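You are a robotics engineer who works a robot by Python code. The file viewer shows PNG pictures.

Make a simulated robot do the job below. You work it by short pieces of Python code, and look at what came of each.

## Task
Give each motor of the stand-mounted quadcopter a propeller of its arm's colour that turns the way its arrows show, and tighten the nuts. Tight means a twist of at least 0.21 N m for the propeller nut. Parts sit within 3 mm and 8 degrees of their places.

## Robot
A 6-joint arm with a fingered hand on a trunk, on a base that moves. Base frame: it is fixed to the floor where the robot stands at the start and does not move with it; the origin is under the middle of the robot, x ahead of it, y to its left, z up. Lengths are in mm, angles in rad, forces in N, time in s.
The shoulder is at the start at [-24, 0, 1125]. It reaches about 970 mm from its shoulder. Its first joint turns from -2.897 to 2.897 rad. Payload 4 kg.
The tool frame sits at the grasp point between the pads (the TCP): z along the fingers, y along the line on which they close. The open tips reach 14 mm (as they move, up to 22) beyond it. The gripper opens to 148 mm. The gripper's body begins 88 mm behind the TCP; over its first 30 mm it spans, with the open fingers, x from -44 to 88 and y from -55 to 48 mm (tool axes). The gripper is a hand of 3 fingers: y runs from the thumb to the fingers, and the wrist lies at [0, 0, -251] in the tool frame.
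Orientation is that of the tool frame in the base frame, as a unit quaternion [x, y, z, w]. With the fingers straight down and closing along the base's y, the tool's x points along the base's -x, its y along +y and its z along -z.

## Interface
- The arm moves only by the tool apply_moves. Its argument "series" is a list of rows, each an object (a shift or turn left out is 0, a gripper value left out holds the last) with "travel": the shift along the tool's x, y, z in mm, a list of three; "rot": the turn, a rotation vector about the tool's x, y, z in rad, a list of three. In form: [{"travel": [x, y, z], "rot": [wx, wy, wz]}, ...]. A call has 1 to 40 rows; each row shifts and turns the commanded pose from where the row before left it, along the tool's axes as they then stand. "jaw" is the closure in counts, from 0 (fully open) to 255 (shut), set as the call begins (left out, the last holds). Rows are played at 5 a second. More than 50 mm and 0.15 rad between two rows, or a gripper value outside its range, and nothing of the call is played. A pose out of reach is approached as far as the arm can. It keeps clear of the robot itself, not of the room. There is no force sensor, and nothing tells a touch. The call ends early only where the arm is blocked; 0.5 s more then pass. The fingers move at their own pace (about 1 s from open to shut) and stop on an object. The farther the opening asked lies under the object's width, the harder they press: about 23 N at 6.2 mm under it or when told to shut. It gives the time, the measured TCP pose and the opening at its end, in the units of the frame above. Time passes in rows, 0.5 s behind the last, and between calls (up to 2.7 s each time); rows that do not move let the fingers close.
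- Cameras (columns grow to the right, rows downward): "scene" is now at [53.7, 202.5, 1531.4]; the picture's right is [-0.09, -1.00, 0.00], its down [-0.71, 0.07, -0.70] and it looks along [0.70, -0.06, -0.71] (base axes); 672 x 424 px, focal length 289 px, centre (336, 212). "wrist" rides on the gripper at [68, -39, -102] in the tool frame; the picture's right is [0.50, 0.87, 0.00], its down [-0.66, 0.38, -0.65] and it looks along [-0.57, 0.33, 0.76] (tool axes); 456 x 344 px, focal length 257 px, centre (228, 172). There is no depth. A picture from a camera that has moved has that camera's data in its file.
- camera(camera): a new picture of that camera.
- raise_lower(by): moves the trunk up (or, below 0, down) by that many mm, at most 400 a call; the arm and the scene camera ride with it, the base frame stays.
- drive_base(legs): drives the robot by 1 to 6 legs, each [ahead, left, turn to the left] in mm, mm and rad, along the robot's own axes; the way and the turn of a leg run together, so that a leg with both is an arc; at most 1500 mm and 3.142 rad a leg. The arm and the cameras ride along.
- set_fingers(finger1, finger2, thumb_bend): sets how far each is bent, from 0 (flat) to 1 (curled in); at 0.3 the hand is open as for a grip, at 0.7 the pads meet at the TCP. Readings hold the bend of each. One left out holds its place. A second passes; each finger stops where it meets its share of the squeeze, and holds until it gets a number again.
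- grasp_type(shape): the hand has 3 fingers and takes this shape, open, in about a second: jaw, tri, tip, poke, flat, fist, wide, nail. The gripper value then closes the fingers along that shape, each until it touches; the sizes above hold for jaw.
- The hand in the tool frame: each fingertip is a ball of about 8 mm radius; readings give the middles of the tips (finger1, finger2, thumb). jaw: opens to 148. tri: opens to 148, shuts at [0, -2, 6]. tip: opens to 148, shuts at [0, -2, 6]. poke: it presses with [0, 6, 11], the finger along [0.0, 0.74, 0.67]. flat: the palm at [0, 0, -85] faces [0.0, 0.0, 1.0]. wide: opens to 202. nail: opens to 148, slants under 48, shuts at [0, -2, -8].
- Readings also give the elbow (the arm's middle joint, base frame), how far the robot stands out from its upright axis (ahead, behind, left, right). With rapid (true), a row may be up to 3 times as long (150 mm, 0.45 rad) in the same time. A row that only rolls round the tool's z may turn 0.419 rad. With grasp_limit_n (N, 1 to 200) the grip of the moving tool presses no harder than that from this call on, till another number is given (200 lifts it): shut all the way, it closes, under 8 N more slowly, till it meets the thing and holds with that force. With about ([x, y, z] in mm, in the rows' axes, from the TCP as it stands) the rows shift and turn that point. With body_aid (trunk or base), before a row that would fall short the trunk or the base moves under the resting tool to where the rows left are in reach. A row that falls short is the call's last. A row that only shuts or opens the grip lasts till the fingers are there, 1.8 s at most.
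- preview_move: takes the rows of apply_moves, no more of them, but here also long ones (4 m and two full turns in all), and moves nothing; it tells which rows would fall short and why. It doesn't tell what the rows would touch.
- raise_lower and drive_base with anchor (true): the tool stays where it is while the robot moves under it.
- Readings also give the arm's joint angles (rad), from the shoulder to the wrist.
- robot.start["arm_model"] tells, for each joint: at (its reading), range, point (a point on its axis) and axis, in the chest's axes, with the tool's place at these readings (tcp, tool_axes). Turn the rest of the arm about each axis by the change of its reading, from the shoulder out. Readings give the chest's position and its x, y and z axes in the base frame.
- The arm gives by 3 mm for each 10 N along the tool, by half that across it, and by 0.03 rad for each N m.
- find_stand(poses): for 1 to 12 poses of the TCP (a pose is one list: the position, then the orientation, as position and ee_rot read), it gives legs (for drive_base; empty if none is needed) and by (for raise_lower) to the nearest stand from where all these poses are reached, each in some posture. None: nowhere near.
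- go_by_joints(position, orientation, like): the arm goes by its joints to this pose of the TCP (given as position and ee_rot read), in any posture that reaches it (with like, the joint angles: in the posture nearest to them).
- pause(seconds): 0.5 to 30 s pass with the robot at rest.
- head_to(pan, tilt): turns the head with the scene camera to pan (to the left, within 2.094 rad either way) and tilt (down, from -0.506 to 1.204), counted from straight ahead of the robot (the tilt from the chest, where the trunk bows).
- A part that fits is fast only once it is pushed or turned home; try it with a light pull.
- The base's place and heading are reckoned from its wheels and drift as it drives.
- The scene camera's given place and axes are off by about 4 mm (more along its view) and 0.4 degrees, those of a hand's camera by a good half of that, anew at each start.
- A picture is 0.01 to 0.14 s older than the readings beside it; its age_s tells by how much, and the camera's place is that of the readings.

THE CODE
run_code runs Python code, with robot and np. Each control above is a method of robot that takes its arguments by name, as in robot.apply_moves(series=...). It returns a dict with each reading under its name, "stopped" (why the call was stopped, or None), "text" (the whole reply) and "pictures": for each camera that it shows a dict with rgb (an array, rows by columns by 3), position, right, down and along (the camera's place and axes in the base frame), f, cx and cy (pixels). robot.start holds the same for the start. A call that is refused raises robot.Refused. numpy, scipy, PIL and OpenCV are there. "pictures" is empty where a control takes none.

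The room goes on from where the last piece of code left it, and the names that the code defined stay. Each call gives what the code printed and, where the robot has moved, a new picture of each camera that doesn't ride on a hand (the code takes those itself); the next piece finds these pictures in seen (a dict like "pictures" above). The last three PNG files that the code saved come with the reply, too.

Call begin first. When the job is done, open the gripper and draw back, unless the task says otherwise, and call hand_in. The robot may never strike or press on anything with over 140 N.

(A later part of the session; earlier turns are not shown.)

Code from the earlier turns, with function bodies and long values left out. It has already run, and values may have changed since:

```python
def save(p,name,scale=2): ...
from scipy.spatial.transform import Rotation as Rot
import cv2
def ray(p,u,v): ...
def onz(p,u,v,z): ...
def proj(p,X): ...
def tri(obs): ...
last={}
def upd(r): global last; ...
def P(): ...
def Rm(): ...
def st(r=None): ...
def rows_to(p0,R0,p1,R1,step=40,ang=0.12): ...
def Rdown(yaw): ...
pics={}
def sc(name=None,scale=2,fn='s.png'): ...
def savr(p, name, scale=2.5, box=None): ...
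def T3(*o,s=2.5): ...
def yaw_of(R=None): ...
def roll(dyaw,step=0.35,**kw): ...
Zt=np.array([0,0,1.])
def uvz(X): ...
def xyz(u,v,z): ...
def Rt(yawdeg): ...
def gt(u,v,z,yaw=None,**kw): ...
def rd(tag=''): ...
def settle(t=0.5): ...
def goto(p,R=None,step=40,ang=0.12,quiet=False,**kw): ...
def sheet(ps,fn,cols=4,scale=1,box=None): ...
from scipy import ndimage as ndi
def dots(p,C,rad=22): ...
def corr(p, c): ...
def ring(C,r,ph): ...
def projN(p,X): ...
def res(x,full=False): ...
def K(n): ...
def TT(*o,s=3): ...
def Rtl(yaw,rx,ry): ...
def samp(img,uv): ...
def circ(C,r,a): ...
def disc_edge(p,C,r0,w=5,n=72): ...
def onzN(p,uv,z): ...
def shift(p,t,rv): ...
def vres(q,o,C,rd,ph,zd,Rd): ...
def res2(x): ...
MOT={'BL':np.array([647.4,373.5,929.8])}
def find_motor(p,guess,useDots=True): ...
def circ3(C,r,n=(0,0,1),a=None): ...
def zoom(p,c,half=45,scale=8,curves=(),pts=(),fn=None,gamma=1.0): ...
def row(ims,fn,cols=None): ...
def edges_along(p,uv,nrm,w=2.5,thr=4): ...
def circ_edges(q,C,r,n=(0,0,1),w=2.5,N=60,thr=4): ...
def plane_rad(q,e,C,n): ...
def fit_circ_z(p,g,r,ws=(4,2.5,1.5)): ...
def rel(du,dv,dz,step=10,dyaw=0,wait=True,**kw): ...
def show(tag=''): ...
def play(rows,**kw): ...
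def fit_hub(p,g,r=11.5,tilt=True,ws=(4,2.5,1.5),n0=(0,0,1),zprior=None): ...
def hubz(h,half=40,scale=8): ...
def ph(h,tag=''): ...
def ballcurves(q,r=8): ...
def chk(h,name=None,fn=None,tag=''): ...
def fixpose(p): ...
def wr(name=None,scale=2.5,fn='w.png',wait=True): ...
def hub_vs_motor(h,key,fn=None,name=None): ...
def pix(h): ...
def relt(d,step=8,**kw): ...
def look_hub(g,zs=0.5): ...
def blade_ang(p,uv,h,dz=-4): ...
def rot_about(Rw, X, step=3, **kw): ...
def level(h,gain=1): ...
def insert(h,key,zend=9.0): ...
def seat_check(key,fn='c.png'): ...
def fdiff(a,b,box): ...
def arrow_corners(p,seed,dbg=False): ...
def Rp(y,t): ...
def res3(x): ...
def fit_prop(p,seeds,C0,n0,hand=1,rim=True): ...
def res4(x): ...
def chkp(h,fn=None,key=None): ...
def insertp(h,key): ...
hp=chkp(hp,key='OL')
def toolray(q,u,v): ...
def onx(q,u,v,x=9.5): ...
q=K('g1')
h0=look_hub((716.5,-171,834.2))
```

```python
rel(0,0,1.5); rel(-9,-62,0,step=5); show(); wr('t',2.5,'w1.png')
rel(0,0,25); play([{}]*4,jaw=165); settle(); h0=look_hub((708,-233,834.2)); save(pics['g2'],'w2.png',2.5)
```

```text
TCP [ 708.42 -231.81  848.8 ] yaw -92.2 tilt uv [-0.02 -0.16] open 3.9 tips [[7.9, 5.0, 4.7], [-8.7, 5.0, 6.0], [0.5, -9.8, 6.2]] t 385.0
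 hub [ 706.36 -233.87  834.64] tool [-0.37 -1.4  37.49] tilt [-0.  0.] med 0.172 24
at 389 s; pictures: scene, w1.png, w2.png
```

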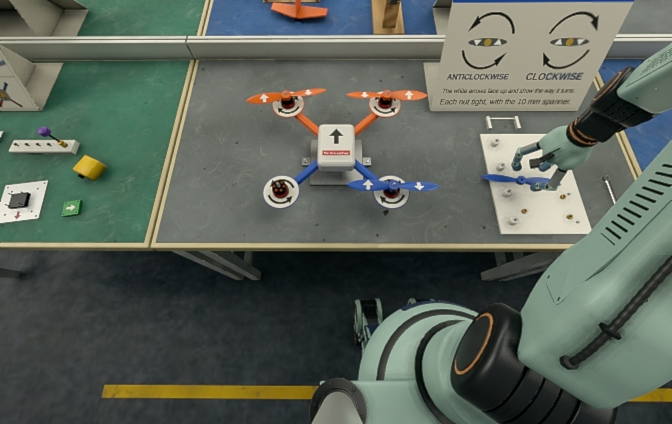

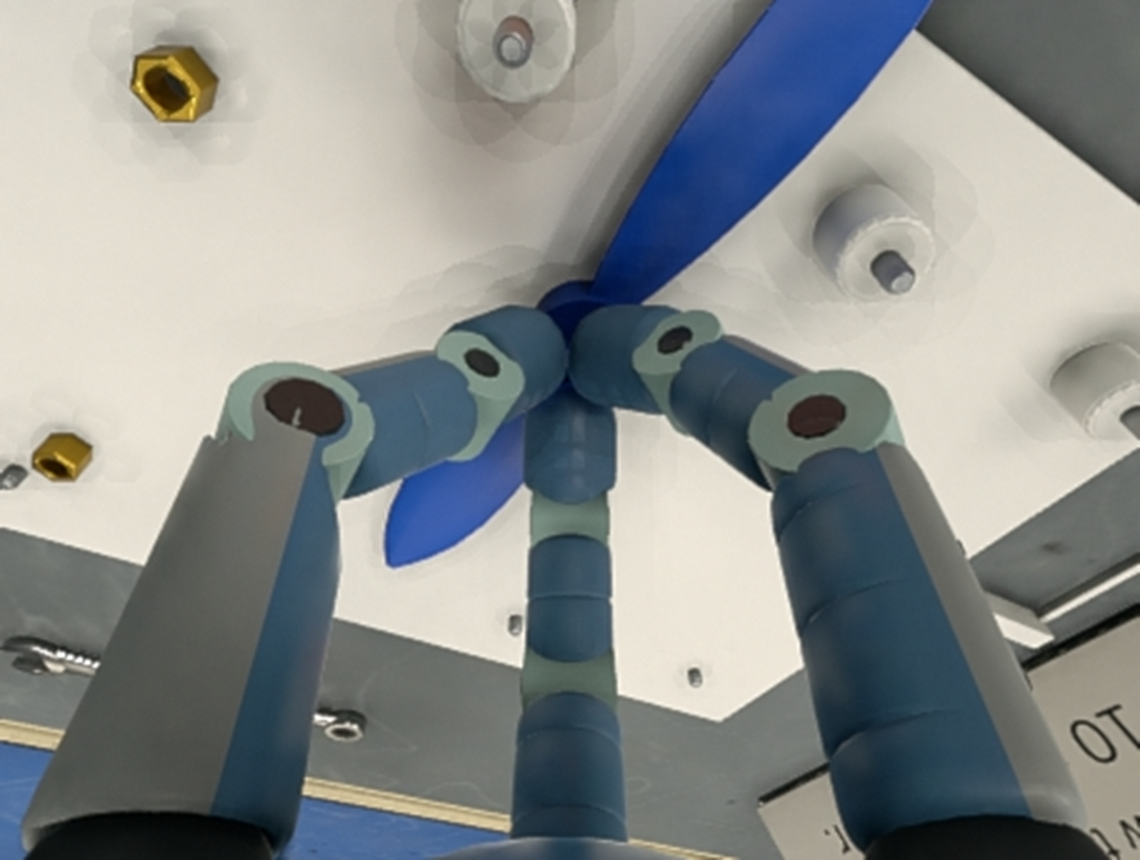

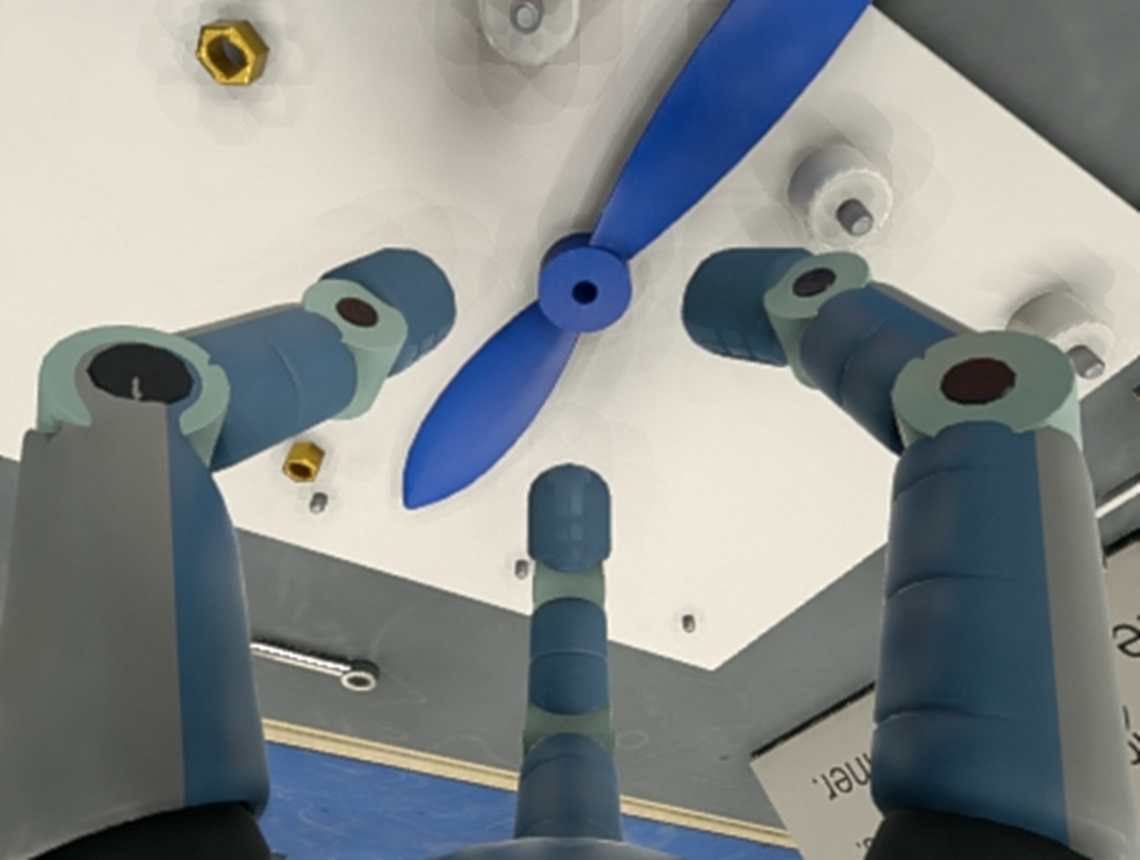

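```python
g=uvz(onz(K('g2'),585/2.5,292/2.5,834.2)); h0=fit_hub('g2',g,tilt=False,zprior=(834.2,0.5)); ph(h0)
ba=blade_ang('g2',(410/2.5,508/2.5),h0); print(ba)
HG=np.array([0,-4.0,6.8])
relt(h0['tool']-HG-[0,0,8],dyaw=10-ba[0]); g=h0['uvz']; h0=look_hub((g[0],g[1],834.3)); show()
relt(h0['tool']-HG-[0,0,2],step=3); h0=look_hub((g[0],g[1],834.3),zs=0.7); t0=np.array(last['fingertips'])
for i in range(5):
    if h0['tool'][2]<7.3: break
    rel(0,0,-0.8); h0=look_hub((g[0],g[1],834.3),zs=1); print(pix(h0),(np.array(last['fingertips'])-t0).ravel())
show(); save(pics['g2'],'w.png',2.5)
```

```text
hub [ 708.03 -228.41  834.  ] tool [ 5.15  0.07 38.1 ] tilt [0.01 0.  ] med 0.111 82
(np.float64(4.445251761396578), np.float64(99.11342983339578))
 hub [ 707.68 -228.91  834.9 ] tool [-0.57 -4.16 15.52] tilt [0.02 0.02] med 0.119 84
 TCP [ 713.29 -227.11  850.4 ] yaw -86.4 tilt uv [-0.18 -0.15] open 50.8 tips [[29.1, 16.3, 5.9], [-29.9, 16.5, 6.0], [0.0, -34.7, 6.8]] t 390.7
 hub [ 709.79 -227.58  834.02] tool [-0.86 -3.79  9.06] tilt [0.02 0.02] med 0.092 83
 hub [ 708.37 -227.85  835.75] tool [ 0.53 -3.93  7.46] tilt [0.03 0.04] med 0.142 82
[223.69 149.37] [0. 0. 0. 0. 0. 0. 0. 0. 0.]
 hub [ 707.88 -228.56  834.53] tool [ 0.35 -4.43  7.34] tilt [0.7  2.58] med 0.083 82
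[222.68 149.35] [1.2 0.3 0.2 0.  0.  0.  0.  0.  0. ]
 hub [ 707.91 -227.38  834.57] tool [ 0.7  -5.11  6.32] tilt [0.01 0.02] med 0.100 83
[221.83 149.5 ] [1.2 0.3 0.2 0.3 0.4 0.2 0.  0.  0. ]
 TCP [ 711.98 -227.38  841.6 ] yaw -86.4 tilt uv [-0.03 -0.32] open 51.4 tips [[30.3, 16.6, 6.1], [-29.6, 16.9, 6.2], [0.0, -34.7, 6.8]] t 395.1
at 395 s; pictures: scene, w.png
```

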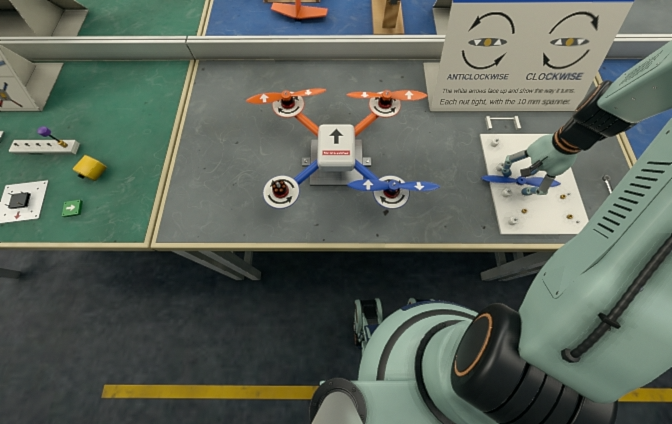

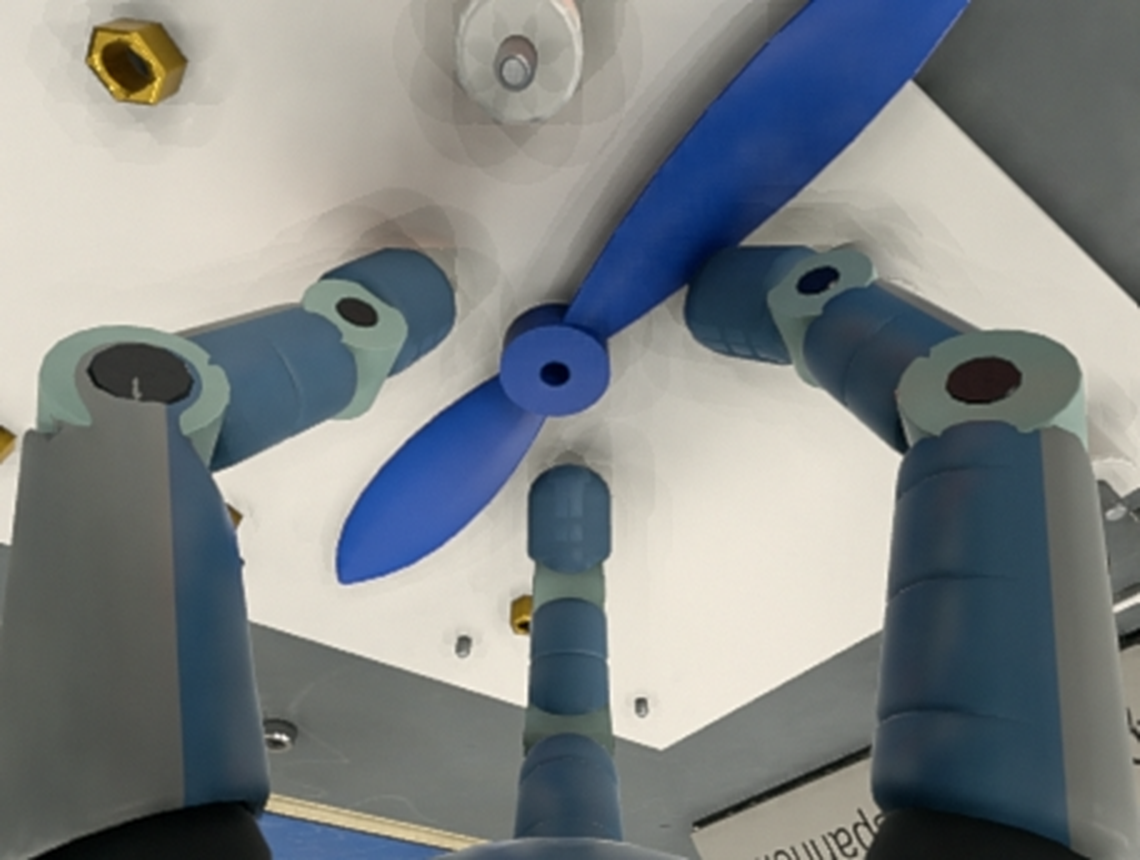

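```python
play([{}]*6,jaw=255,grasp_limit_n=6); settle(1); show(); p=wr('g3',fn=None,wait=False); h1=fit_hub(p,h0['uvz']); ph(h1)
rel(0,0,4,step=2); show(); h2=chk(h1); print(pix(h2))
rel(0,0,6,step=2); show(); h3=chk(h2,fn='w.png'); print(pix(h3))
row([hubz(h1,50),hubz(h3,50)],'c.png')
```

```text
TCP [ 712.15 -227.11  841.8 ] yaw -86.5 tilt uv [-0.18 -0.15] open 16.1 tips [[13.5, 8.9, 5.9], [-9.1, 5.2, 5.8], [-0.2, -19.8, 5.7]] t 398.2
 hub [ 712.71 -235.31  821.13] tool [-7.69 -0.92 19.93] tilt [-16.91   4.  ] med 0.188 33
 TCP [ 712.64 -226.42  845.3 ] yaw -86.4 tilt uv [-0.18 -0.15] open 15.9 tips [[13.5, 7.8, 6.1], [-8.1, 5.4, 6.6], [-0.2, -19.8, 5.7]] t 399.4
 hub [ 709.59 -231.22  829.5 ] tool [-3.56 -3.54 14.94] tilt [-9.86 -9.36] med 0.285 45
[220.78 146.91]
 TCP [ 712.95 -227.22  851.3 ] yaw -86.4 tilt uv [-0.18 -0.15] open 15.9 tips [[13.5, 7.8, 6.1], [-9.4, 4.7, 6.0], [-0.2, -19.8, 5.7]] t 400.9
 hub [ 707.6  -227.36  841.39] tool [ 0.18 -6.06  8.66] tilt [ -4.47 -18.11] med 0.163 41
[219.81 146.82]
at 401 s; pictures: scene, w.png, c.png
```

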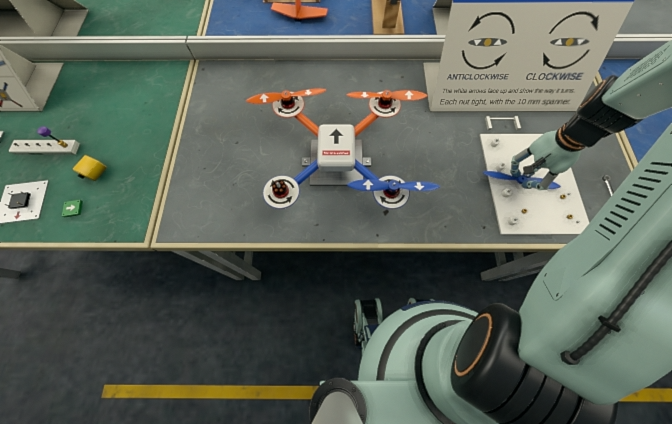

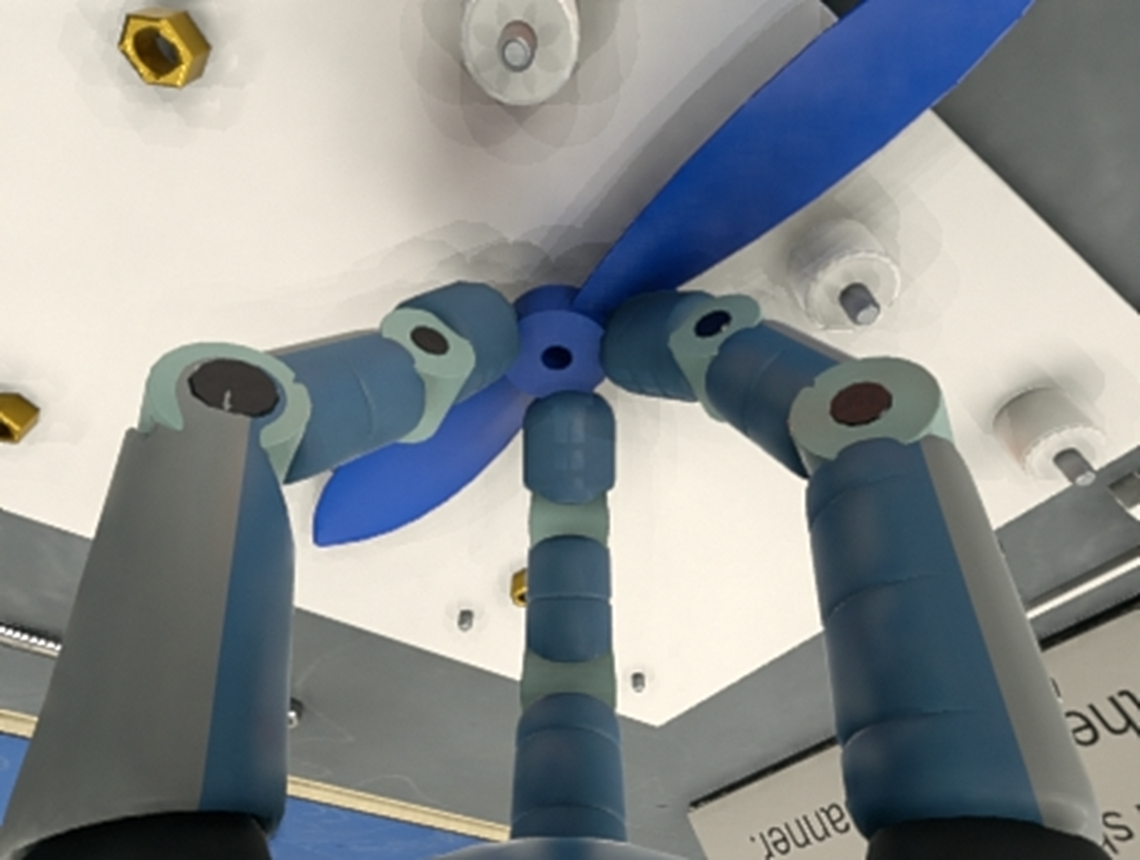

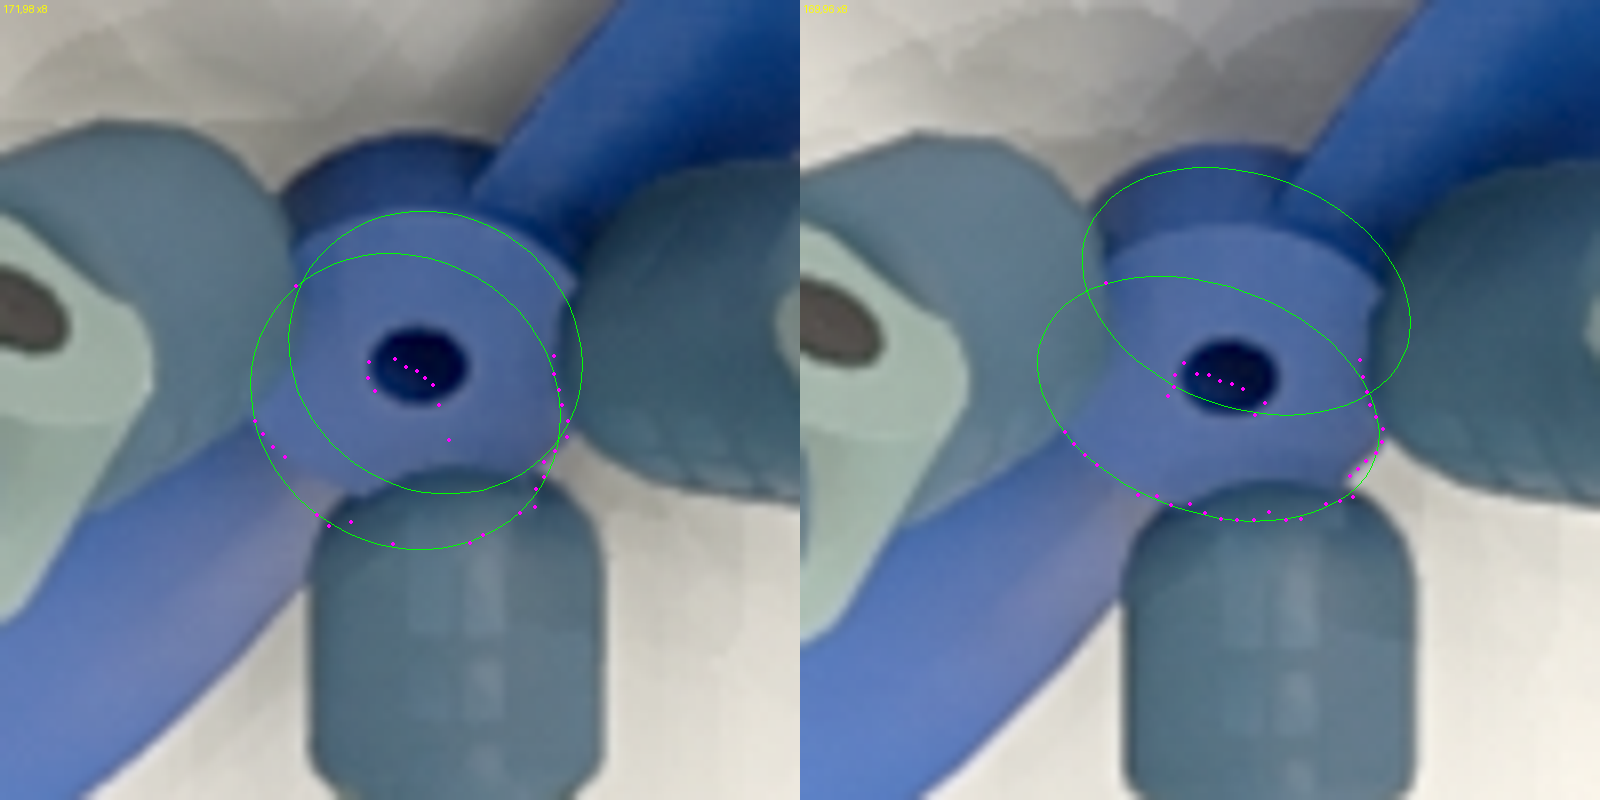

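```python
def bore_px(p,c,w=12):
    g=p['rgb'].astype(float).sum(-1); x0,y0=int(c[0]-w),int(c[1]-w); cr=g[y0:y0+2*w,x0:x0+2*w]
    m=cr<(cr.min()+np.median(cr))/2; lab,_=ndi.label(m); i=np.unravel_index(np.argmin(ndi.gaussian_filter(cr,2)),cr.shape); m=lab==lab[i]
    yy,xx=np.nonzero(m); return np.array([xx.mean()+x0+0.5,yy.mean()+y0+0.5])
def blue_tip(p,c,hubpx,w=12):
    img=p['rgb'].astype(np.float32); x0,y0=int(c[0]-w),int(c[1]-w); cr=cv2.resize(img[y0:y0+2*w,x0:x0+2*w],None,fx=6,fy=6,interpolation=cv2.INTER_CUBIC)
    b=(cr[...,2]-cr[...,0])/(cr[...,2]+10); m=b>0.36; yy,xx=np.nonzero(m); pts=np.c_[xx+0.5,yy+0.5]/6+[x0,y0]
    d=np.array(c)-hubpx; d/=np.linalg.norm(d); s=pts@d; return pts[s>s.max()-0.7].mean(0)
def hub_ud(fn=None,key=None,ztool=8,tip0=(318/2.5,543/2.5)):
    p=wr('t',fn=fn,wait=False); q=K(p); b=bore_px(p,(222,145)); o,d=toolray(q,*b); X=q['tcp']+q['R']@(o+d*(ztool-o[2])/d[2])
    h=fit_hub(p,uvz(X),r=11.6,n0=NUD(q),ws=(2.5,1.8,1.2)); t=blue_tip(p,tip0,b)
    o,d=ray(q,*t); w=o-(h['C']-4.2*h['n']); s=-(w@d)+np.sqrt((w@d)**2-w@w+99.5**2); ax=(w+s*d)/99.5
    print('bore',b,'tip',t,'tool',h['tool'],'tilt',h['tilt'],'blade dir',uvz(ax),'slope %.1f'%np.degrees(np.arcsin(ax[2])),'rim says %.1f'%-np.degrees(np.arcsin(h['n']@np.r_[ax[:2],0]/np.linalg.norm(ax[:2]))),'med %.2f'%h['med'])
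    h['ax']=ax; n=h['n']-(h['n']@ax)*ax; h['n']=n/np.linalg.norm(n)
    if key:
        M,ne,nd,m=find_motor(p,MOT[key]); h['M']=M; print('     hub-motor',h['uvz']-M,ne,nd,'%.2f'%m)
    return h
NUD=lambda q: -q['R'][:,2]
h=hub_ud(); rel(0,0,12,step=3); h=hub_ud(); settle(5); h=hub_ud('w.png'); hubz(h,50).save('c.png')
```

```text
bore [222.94 143.12] tip [126.56 216.82] tool [ 3.4  -6.18  7.97] tilt [ 3.11 -2.29] blade dir [-0.19 -0.98 -0.05] slope -2.8 rim says -1.6 med 0.12
bore [222.9  143.16] tip [126.63 216.55] tool [ 2.46 -5.6   9.6 ] tilt [ 2.99 -1.28] blade dir [-0.2  -0.98 -0.04] slope -2.5 rim says -0.7 med 0.11
bore [223.17 143.52] tip [126.7 216. ] tool [ 2.31 -5.43  9.5 ] tilt [ 3.98 -1.99] blade dir [-0.2  -0.98 -0.05] slope -2.8 rim says -1.1 med 0.10
at 408 s; pictures: scene, w.png, c.png
```

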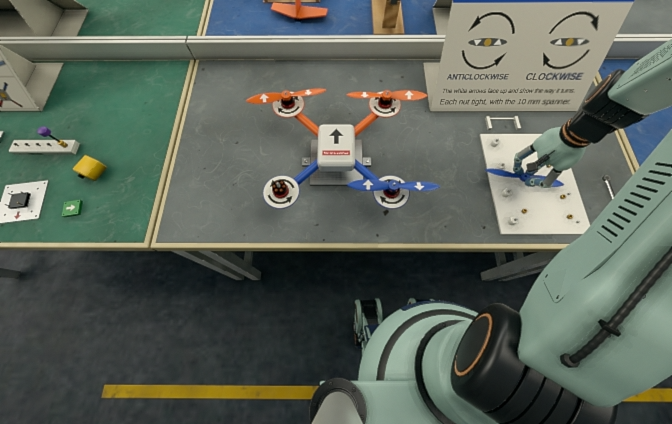

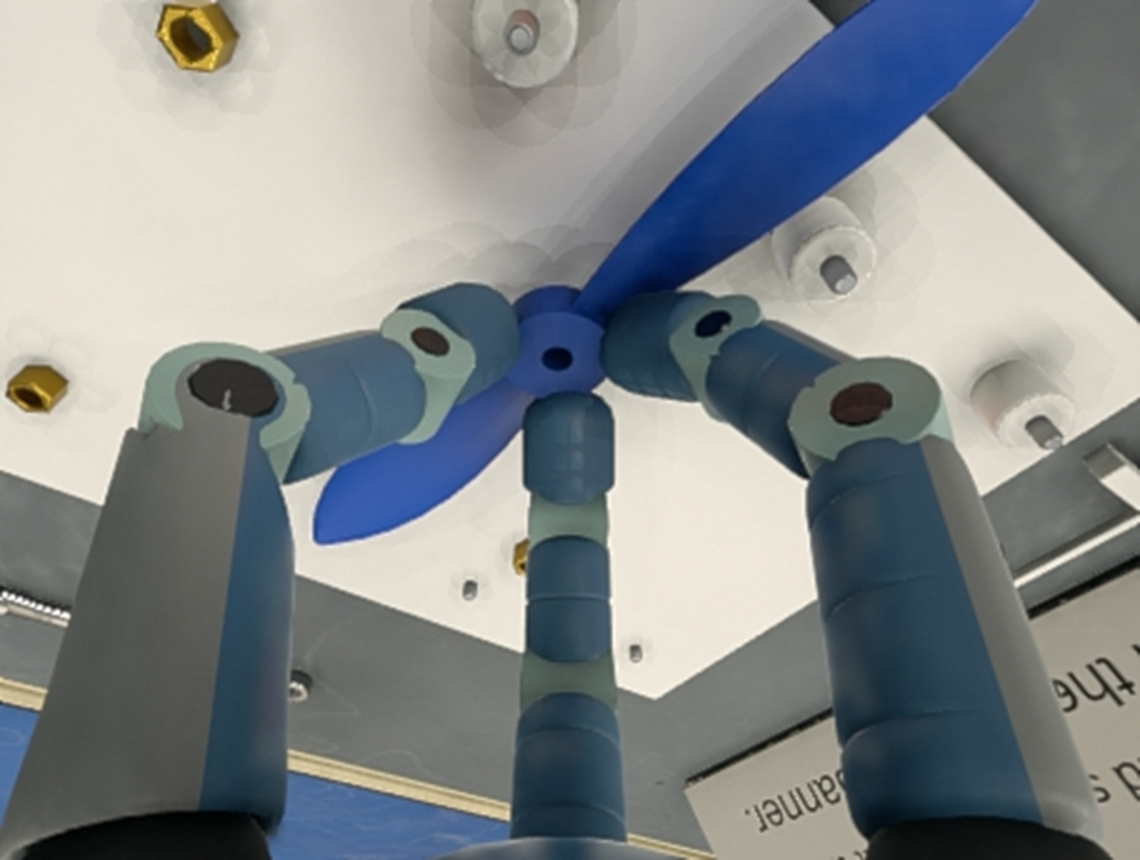

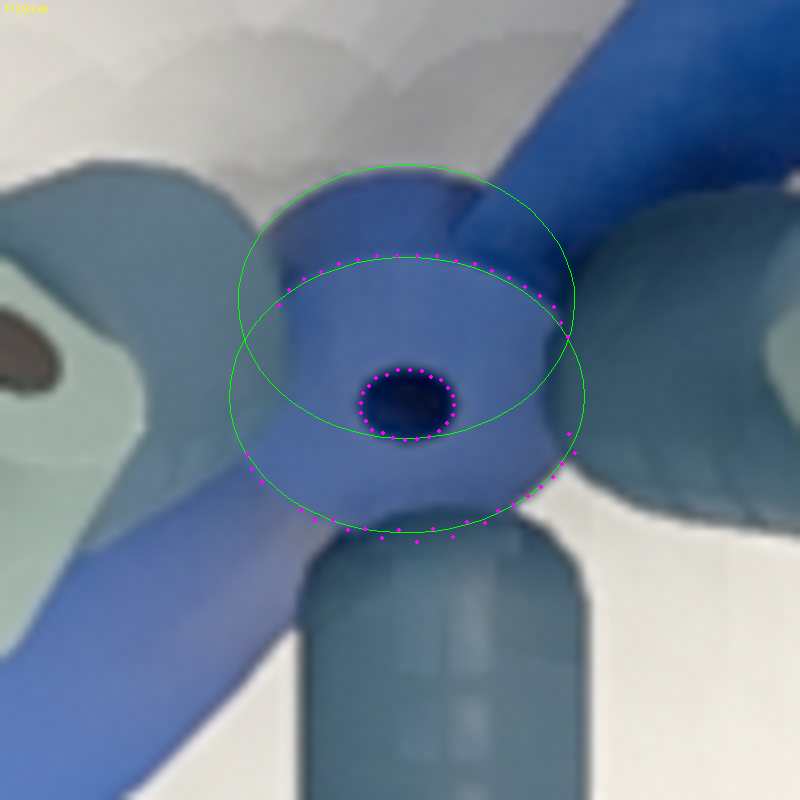

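```python
def Rside(az,roll):
    # tool z horizontal at azimuth az (table frame); roll 0: tool y down
    z=xyz(np.cos(np.radians(az)),np.sin(np.radians(az)),0); y=-Zt; x=np.cross(y,z)
    return np.c_[x,y,z]@Rot.from_rotvec([0,0,np.radians(roll)]).as_matrix()
def prev(poses):
    rows=[];p=P();R=Rm()
    for p1,R1 in poses:
        rows+=rows_to(p,R,p1,R1,step=400,ang=0.8); p,R=p1,R1
    r=robot.preview_move(series=rows); return len(rows),r['text']
Mx=xyz(*MOT['BL'])
for az in (0,-20,-40):
    d=xyz(np.cos(np.radians(az)),np.sin(np.radians(az)),0)
    for sg in (1,-1):
        ps=[(xyz(600,374,1050),Rt(-86)),(Mx-d*130+[0,0,80],Rside(az,0)),(Mx-d*130+[0,0,80],Rside(az,90*sg)),(Mx-d*130+[0,0,80],Rside(az,180*sg)),(Mx-d*130+[0,0,4],Rside(az,180*sg)),(Mx-d*64+[0,0,4],Rside(az,180*sg)),(Mx-d*64+[0,0,60],Rside(az,180*sg)),(Mx-d*64+[0,0,60],Rside(az,90*sg)),(Mx-d*64+[0,0,60],Rside(az,0)),(Mx-d*64+[0,0,4],Rside(az,0)),(Mx-d*130+[0,0,4],Rside(az,0))]
        try: print(az,sg,prev(ps))
        except robot.Refused as e: print(az,sg,'refused',e)
```

```text
0 1 (19, "would fall short: row 2, 3, 4, 5, 6, 7, 8, 9, 10, 11, 12, 13, 14, 15, 16, 17, 18, 19 (row 2: the arm would meet the robot's body; short by 41.0 mm and 0.0 rad; another posture of the arm reaches the last pose; with body_aid the robot looks for a place from which the rows are in reach)\nfingertips at the last pose, as now bent (base frame): [[412.0, 482.0, 927.0], [407.0, 503.0, 930.0], [409.0, 494.0, 955.0]]")
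0 -1 (19, "would fall short: row 2, 3, 4, 5, 6, 7, 8, 9, 10, 11, 12, 13, 14, 15, 16, 17, 18, 19 (row 2: the arm would meet the robot's body; short by 41.0 mm and 0.0 rad; another posture of the arm reaches the last pose; with body_aid the robot looks for a place from which the rows are in reach)\nfingertips at the last pose, as now bent (base frame): [[412.0, 482.0, 927.0], [407.0, 503.0, 930.0], [409.0, 494.0, 955.0]]")
-20 1 (19, "would fall short: row 2, 3, 4, 5, 6, 7, 8, 9, 10, 11, 12, 13, 14, 15, 16, 17, 18, 19 (row 2: the arm would meet the robot's body; short by 41.0 mm and 0.0 rad; another posture of the arm reaches the last pose; with body_aid the robot looks for a place from which the rows are in reach)\nfingertips at the last pose, as now bent (base frame): [[404.0, 525.0, 927.0], [406.0, 546.0, 930.0], [405.0, 537.0, 955.0]]")
-20 -1 (19, "would fall short: row 2, 3, 4, 5, 6, 7, 8, 9, 10, 11, 12, 13, 14, 15, 16, 17, 18, 19 (row 2: the arm would meet the robot's body; short by 41.0 mm and 0.0 rad; another posture of the arm reaches the last pose; with body_aid the robot looks for a place from which the rows are in reach)\nfingertips at the last pose, as now bent (base frame): [[404.0, 525.0, 927.0], [406.0, 546.0, 930.0], [405.0, 537.0, 955.0]]")
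-40 1 (19, "would fall short: row 2, 3, 4, 5, 6, 7, 8, 9, 10, 11, 12, 13, 14, 15, 16, 17, 18, 19 (row 2: the arm would meet the robot's body; short by 41.0 mm and 0.0 rad; another posture of the arm reaches the last pose; with body_aid the robot looks for a place from which the rows are in reach)\nfingertips at the last pose, as now bent (base frame): [[411.0, 567.0, 927.0], [420.0, 587.0, 931.0], [416.0, 579.0, 955.0]]")
-40 -1 (19, "would fall short: row 2, 3, 4, 5, 6, 7, 8, 9, 10, 11, 12, 13, 14, 15, 16, 17, 18, 19 (row 2: the arm would meet the robot's body; short by 41.0 mm and 0.0 rad; another posture of the arm reaches the last pose; with body_aid the robot looks for a place from which the rows are in reach)\nfingertips at the last pose, as now bent (base frame): [[411.0, 567.0, 927.0], [420.0, 587.0, 931.0], [416.0, 579.0, 955.0]]")
at 408 s; pictures: scene
```

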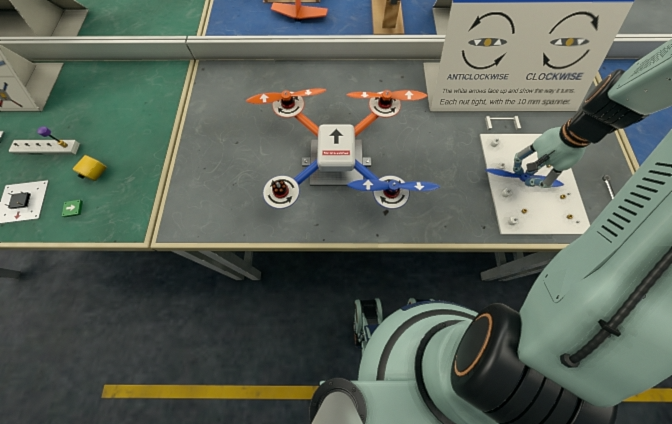

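```python
rel(0,0,130,step=15); rel(0,300,0,step=20); h=hub_ud()
d=MOT['BL']+[0,0,65]-h['uvz']; rel(*d,step=20,dyaw=-78); h=hub_ud(key='BL'); level(h); h=hub_ud('w.png','BL'); show()
```

```text
bore [222.88 143.35] tip [115.16 215.29] tool [ 3.51 -6.12  7.67] tilt [ 4.41 -4.96] blade dir [-0.27 -0.96 -0.02] slope -1.3 rim says -3.6 med 0.09
bore [222.74 143.45] tip [115.35 228.57] tool [ 3.43 -6.21  7.51] tilt [-4.23 -6.2 ] blade dir [-1.    0.02  0.07] slope 3.7 rim says -4.1 med 0.08
     hub-motor [ 7.35  2.81 64.15] 41 3 0.23
bore [223.15 143.61] tip [115.35 228.57] tool [ 3.73 -6.05  7.07] tilt [-8.19 -0.77] blade dir [-1.    0.03 -0.  ] slope -0.2 rim says -8.2 med 0.09
     hub-motor [ 6.86  2.84 64.91] 52 5 0.29
 TCP [ 652.16  371.63 1001.6 ] yaw -164.3 tilt uv [ 3.94 -6.15] open 15.4 tips [[13.5, 7.8, 6.1], [-9.4, 4.7, 6.0], [-0.2, -19.8, 5.7]] t 420.4
at 420 s; pictures: scene, w.png
```

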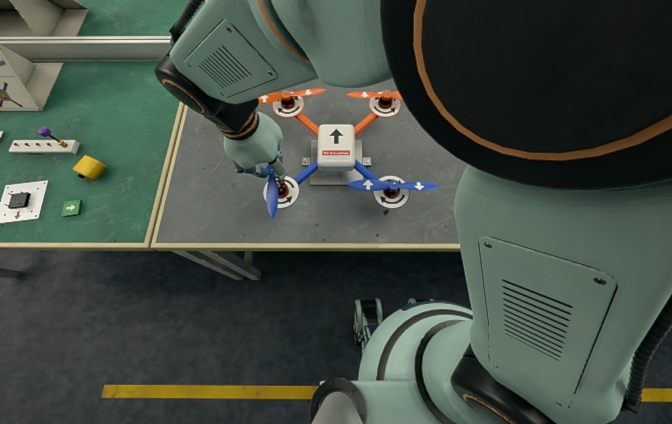

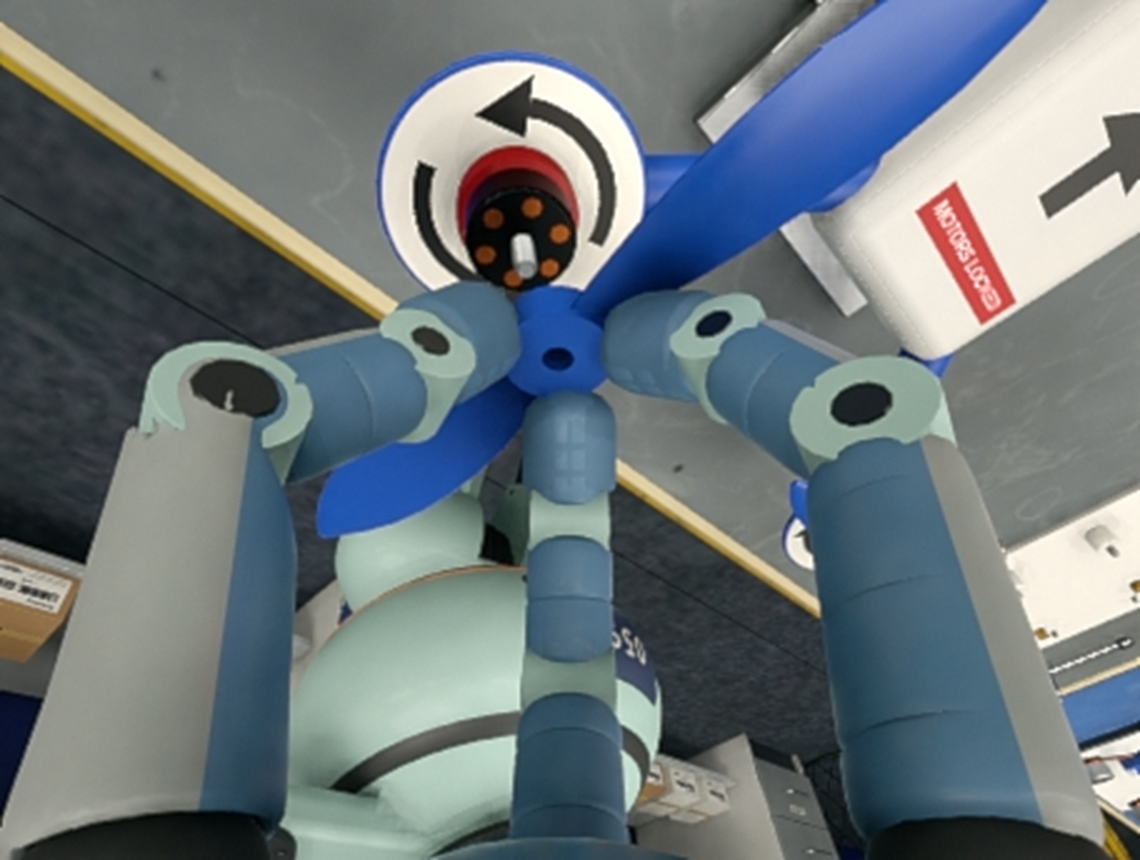

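```python
def blue_tip(p,c,hubpx,w=10):
    img=p['rgb'].astype(np.float32); x0,y0=int(c[0]-w),int(c[1]-w); cr=cv2.resize(img[y0:y0+2*w,x0:x0+2*w],None,fx=6,fy=6,interpolation=cv2.INTER_CUBIC)
    b=(cr[...,2]-(cr[...,0]+cr[...,1])/2); m=b>0.5*np.percentile(b,97); yy,xx=np.nonzero(m); pts=np.c_[xx+0.5,yy+0.5]/6+[x0,y0]
    d=np.array(c)-hubpx; d/=np.linalg.norm(d); s=pts@d; return pts[s>s.max()-0.7].mean(0)
h=hub_ud(key='BL'); level(h); h=hub_ud(key='BL')
d=h['uvz']-h['M']; rel(-d[0],-d[1],38-d[2],step=6); h=hub_ud('w.png','BL'); hubz(h,50).save('c.png'); show()
```

```text
bore [223.15 143.61] tip [127.88 213.41] tool [ 3.25 -5.79  7.9 ] tilt [-7.64 -0.07] blade dir [-0.99 -0.03 -0.15] slope -8.6 rim says -7.7 med 0.06
     hub-motor [ 6.48  2.34 63.99] 51 6 0.31
bore [223.12 143.65] tip [127.96 212.36] tool [ 4.32 -6.4   6.14] tilt [-0.38 -1.38] blade dir [-1.   -0.04 -0.01] slope -0.8 rim says -0.4 med 0.09
     hub-motor [ 7.1   3.81 65.16] 61 5 0.31
bore [223.15 143.61] tip [127.7  212.71] tool [ 2.84 -5.56  8.54] tilt [0.81 0.39] blade dir [-1.   -0.03  0.  ] slope 0.0 rim says 0.8 med 0.10
     hub-motor [-1.98 -2.19 35.64] 45 1 0.26
 TCP [644.12 367.46 973.4 ] yaw -163.5 tilt uv [-4.72 -6.46] open 15.4 tips [[13.5, 7.8, 6.1], [-9.4, 4.7, 6.0], [-0.2, -19.8, 5.7]] t 423.8
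at 424 s; pictures: scene, w.png, c.png
```

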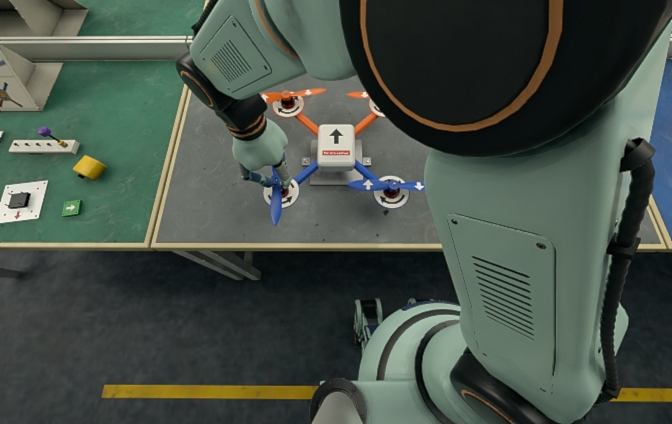

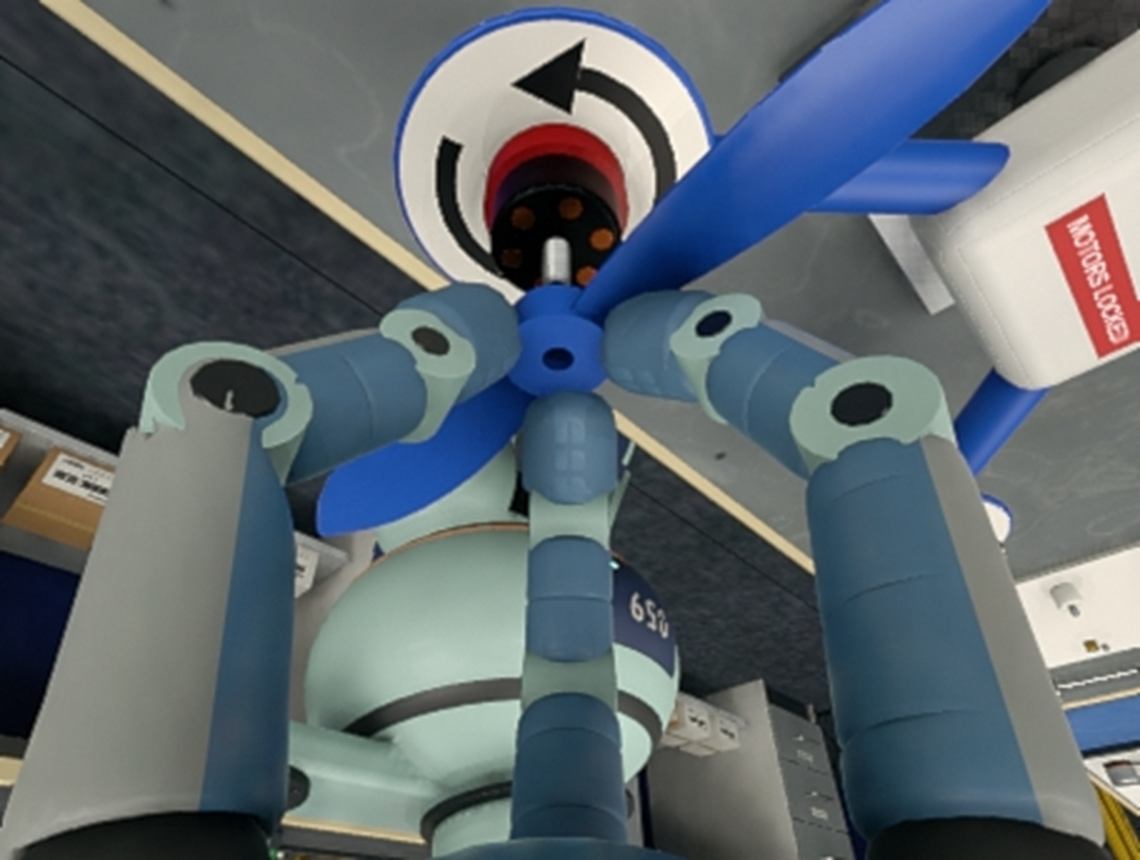

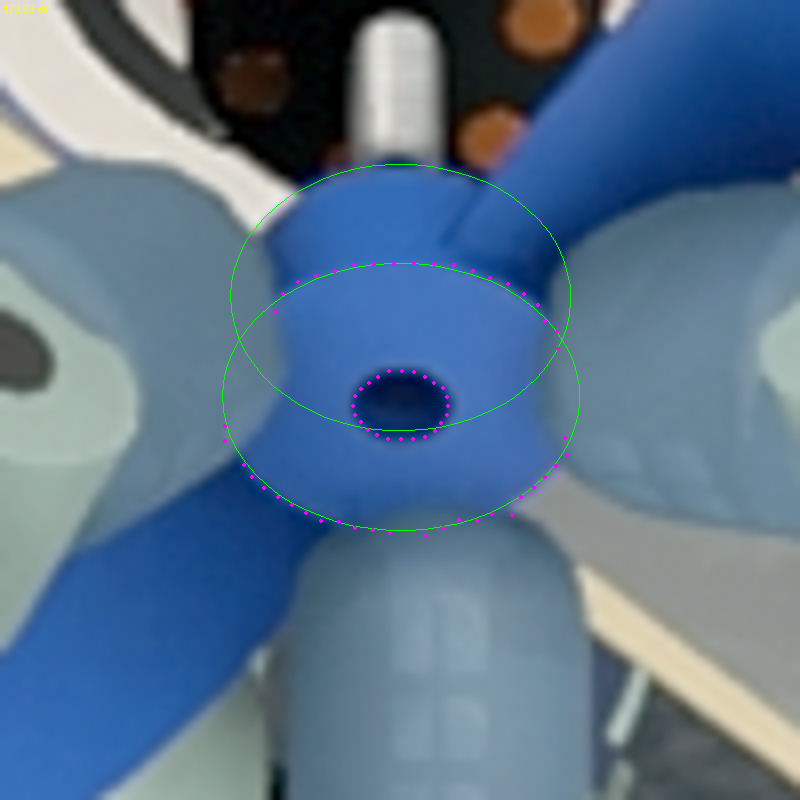

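```python
def bore_vs(key,ztool,fn=None):
    p=wr('t',fn=fn,wait=False); q=K(p); b=bore_px(p,(222,145)); o,d=toolray(q,*b); X=q['tcp']+q['R']@(o+d*(ztool-o[2])/d[2])
    M,ne,nd,m=find_motor(p,MOT[key]); d=uvz(X)-M; print('bore',b,'d',d,ne,nd,'%.2f'%m); return d,b
d,b=bore_vs('BL',7.5)
for zt in (27,25):
    rel(-d[0],-d[1],zt-d[2],step=6); d,b=bore_vs('BL',7.5)
for i in range(3):
    if np.hypot(*d[:2])<0.5: break
    rel(-d[0],-d[1],0); d,b=bore_vs('BL',7.5)
b0=b
for dz in (-2,-2,-2,-2.5):
    rel(0,0,dz,step=1); d,b=bore_vs('BL',7.5,'w.png')
    if np.abs(b-b0).max()>1.5: break
```

```text
bore [223.15 143.61] d [-1.36 -1.53 36.56] 45 1 0.26
bore [223.15 143.61] d [ 0.26  0.21 26.95] 36 0 0.10
bore [223.15 143.61] d [ 0.27  0.16 25.03] 37 0 0.20
bore [223.03 143.55] d [ 0.25  0.2  22.7 ] 35 0 0.09
bore [223.08 143.64] d [ 0.18  0.11 21.07] 35 0 0.11
bore [223.15 144.38] d [-0.16 -0.21 18.93] 36 0 0.15
bore [223.28 145.35] d [-0.6  -0.55 16.9 ] 36 0 0.12
at 431 s; pictures: scene, w.png
```

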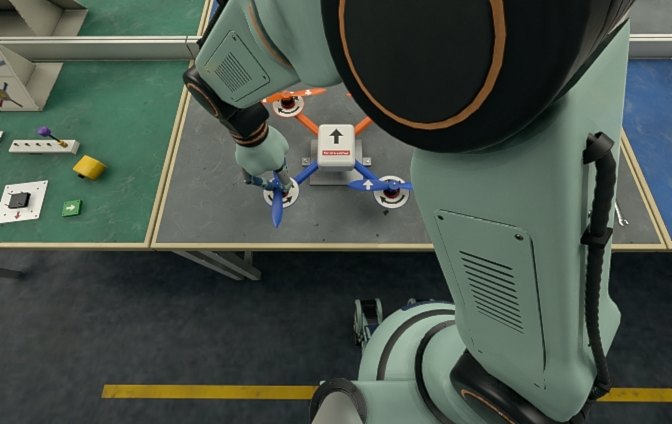

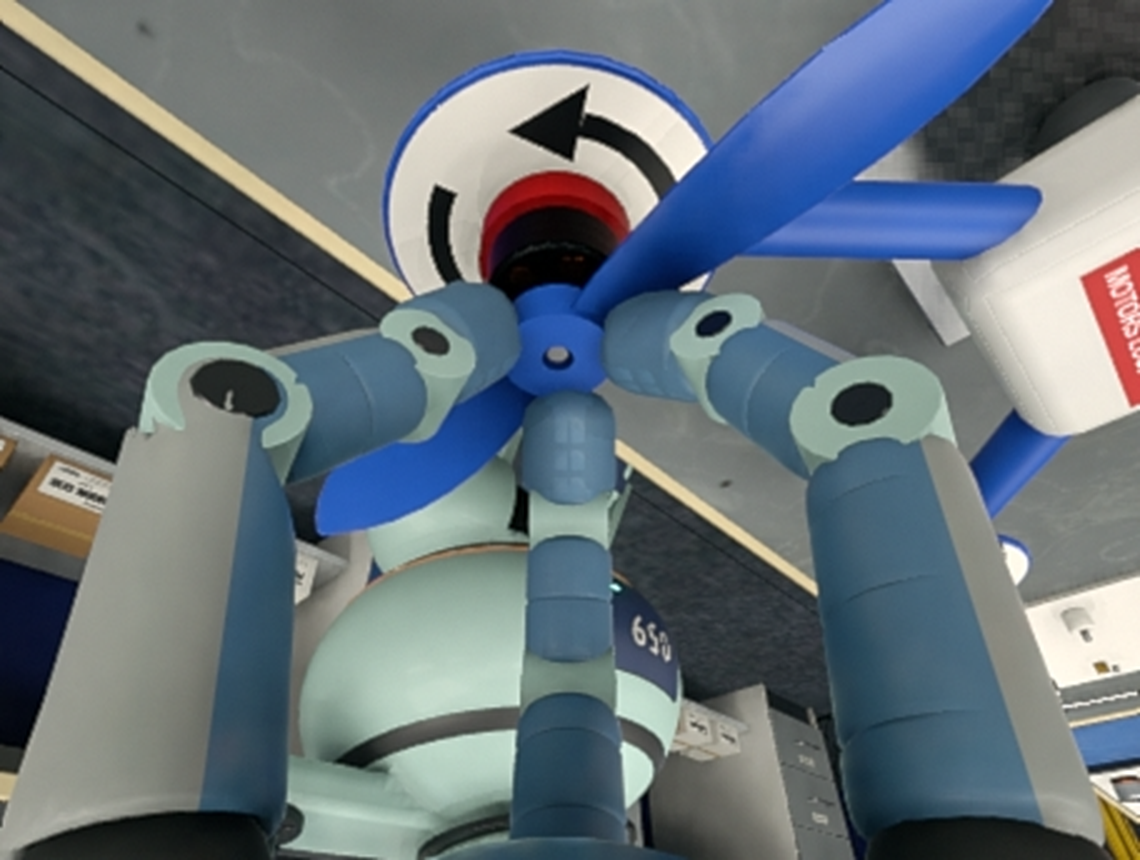

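```python
rel(0,0,-6.5,step=2); play([{}]*4,jaw=190); play([{}]*4,jaw=100); rel(0,0,30); 
gt(640,374,1000,-164); gt(600,374,990,-120,ang=0.14); p=wr('ud1',3,'w1.png'); M=find_motor(p,MOT['BL']); print(M)
```

```text
at [640.85 372.68 999.8 ] err [ 0.85 -1.32 -0.2 ] ang [-0.06  0.22 -0.16] t 438.2
at [600.01 375.16 989.5 ] err [ 0.01  1.16 -0.5 ] ang [-0.02 -0.16 -0.17] t 440.3
(array([647.92, 373.31, 930.37]), 50, 0, np.float64(0.18985571644729285))
at 441 s; pictures: scene, w1.png
```

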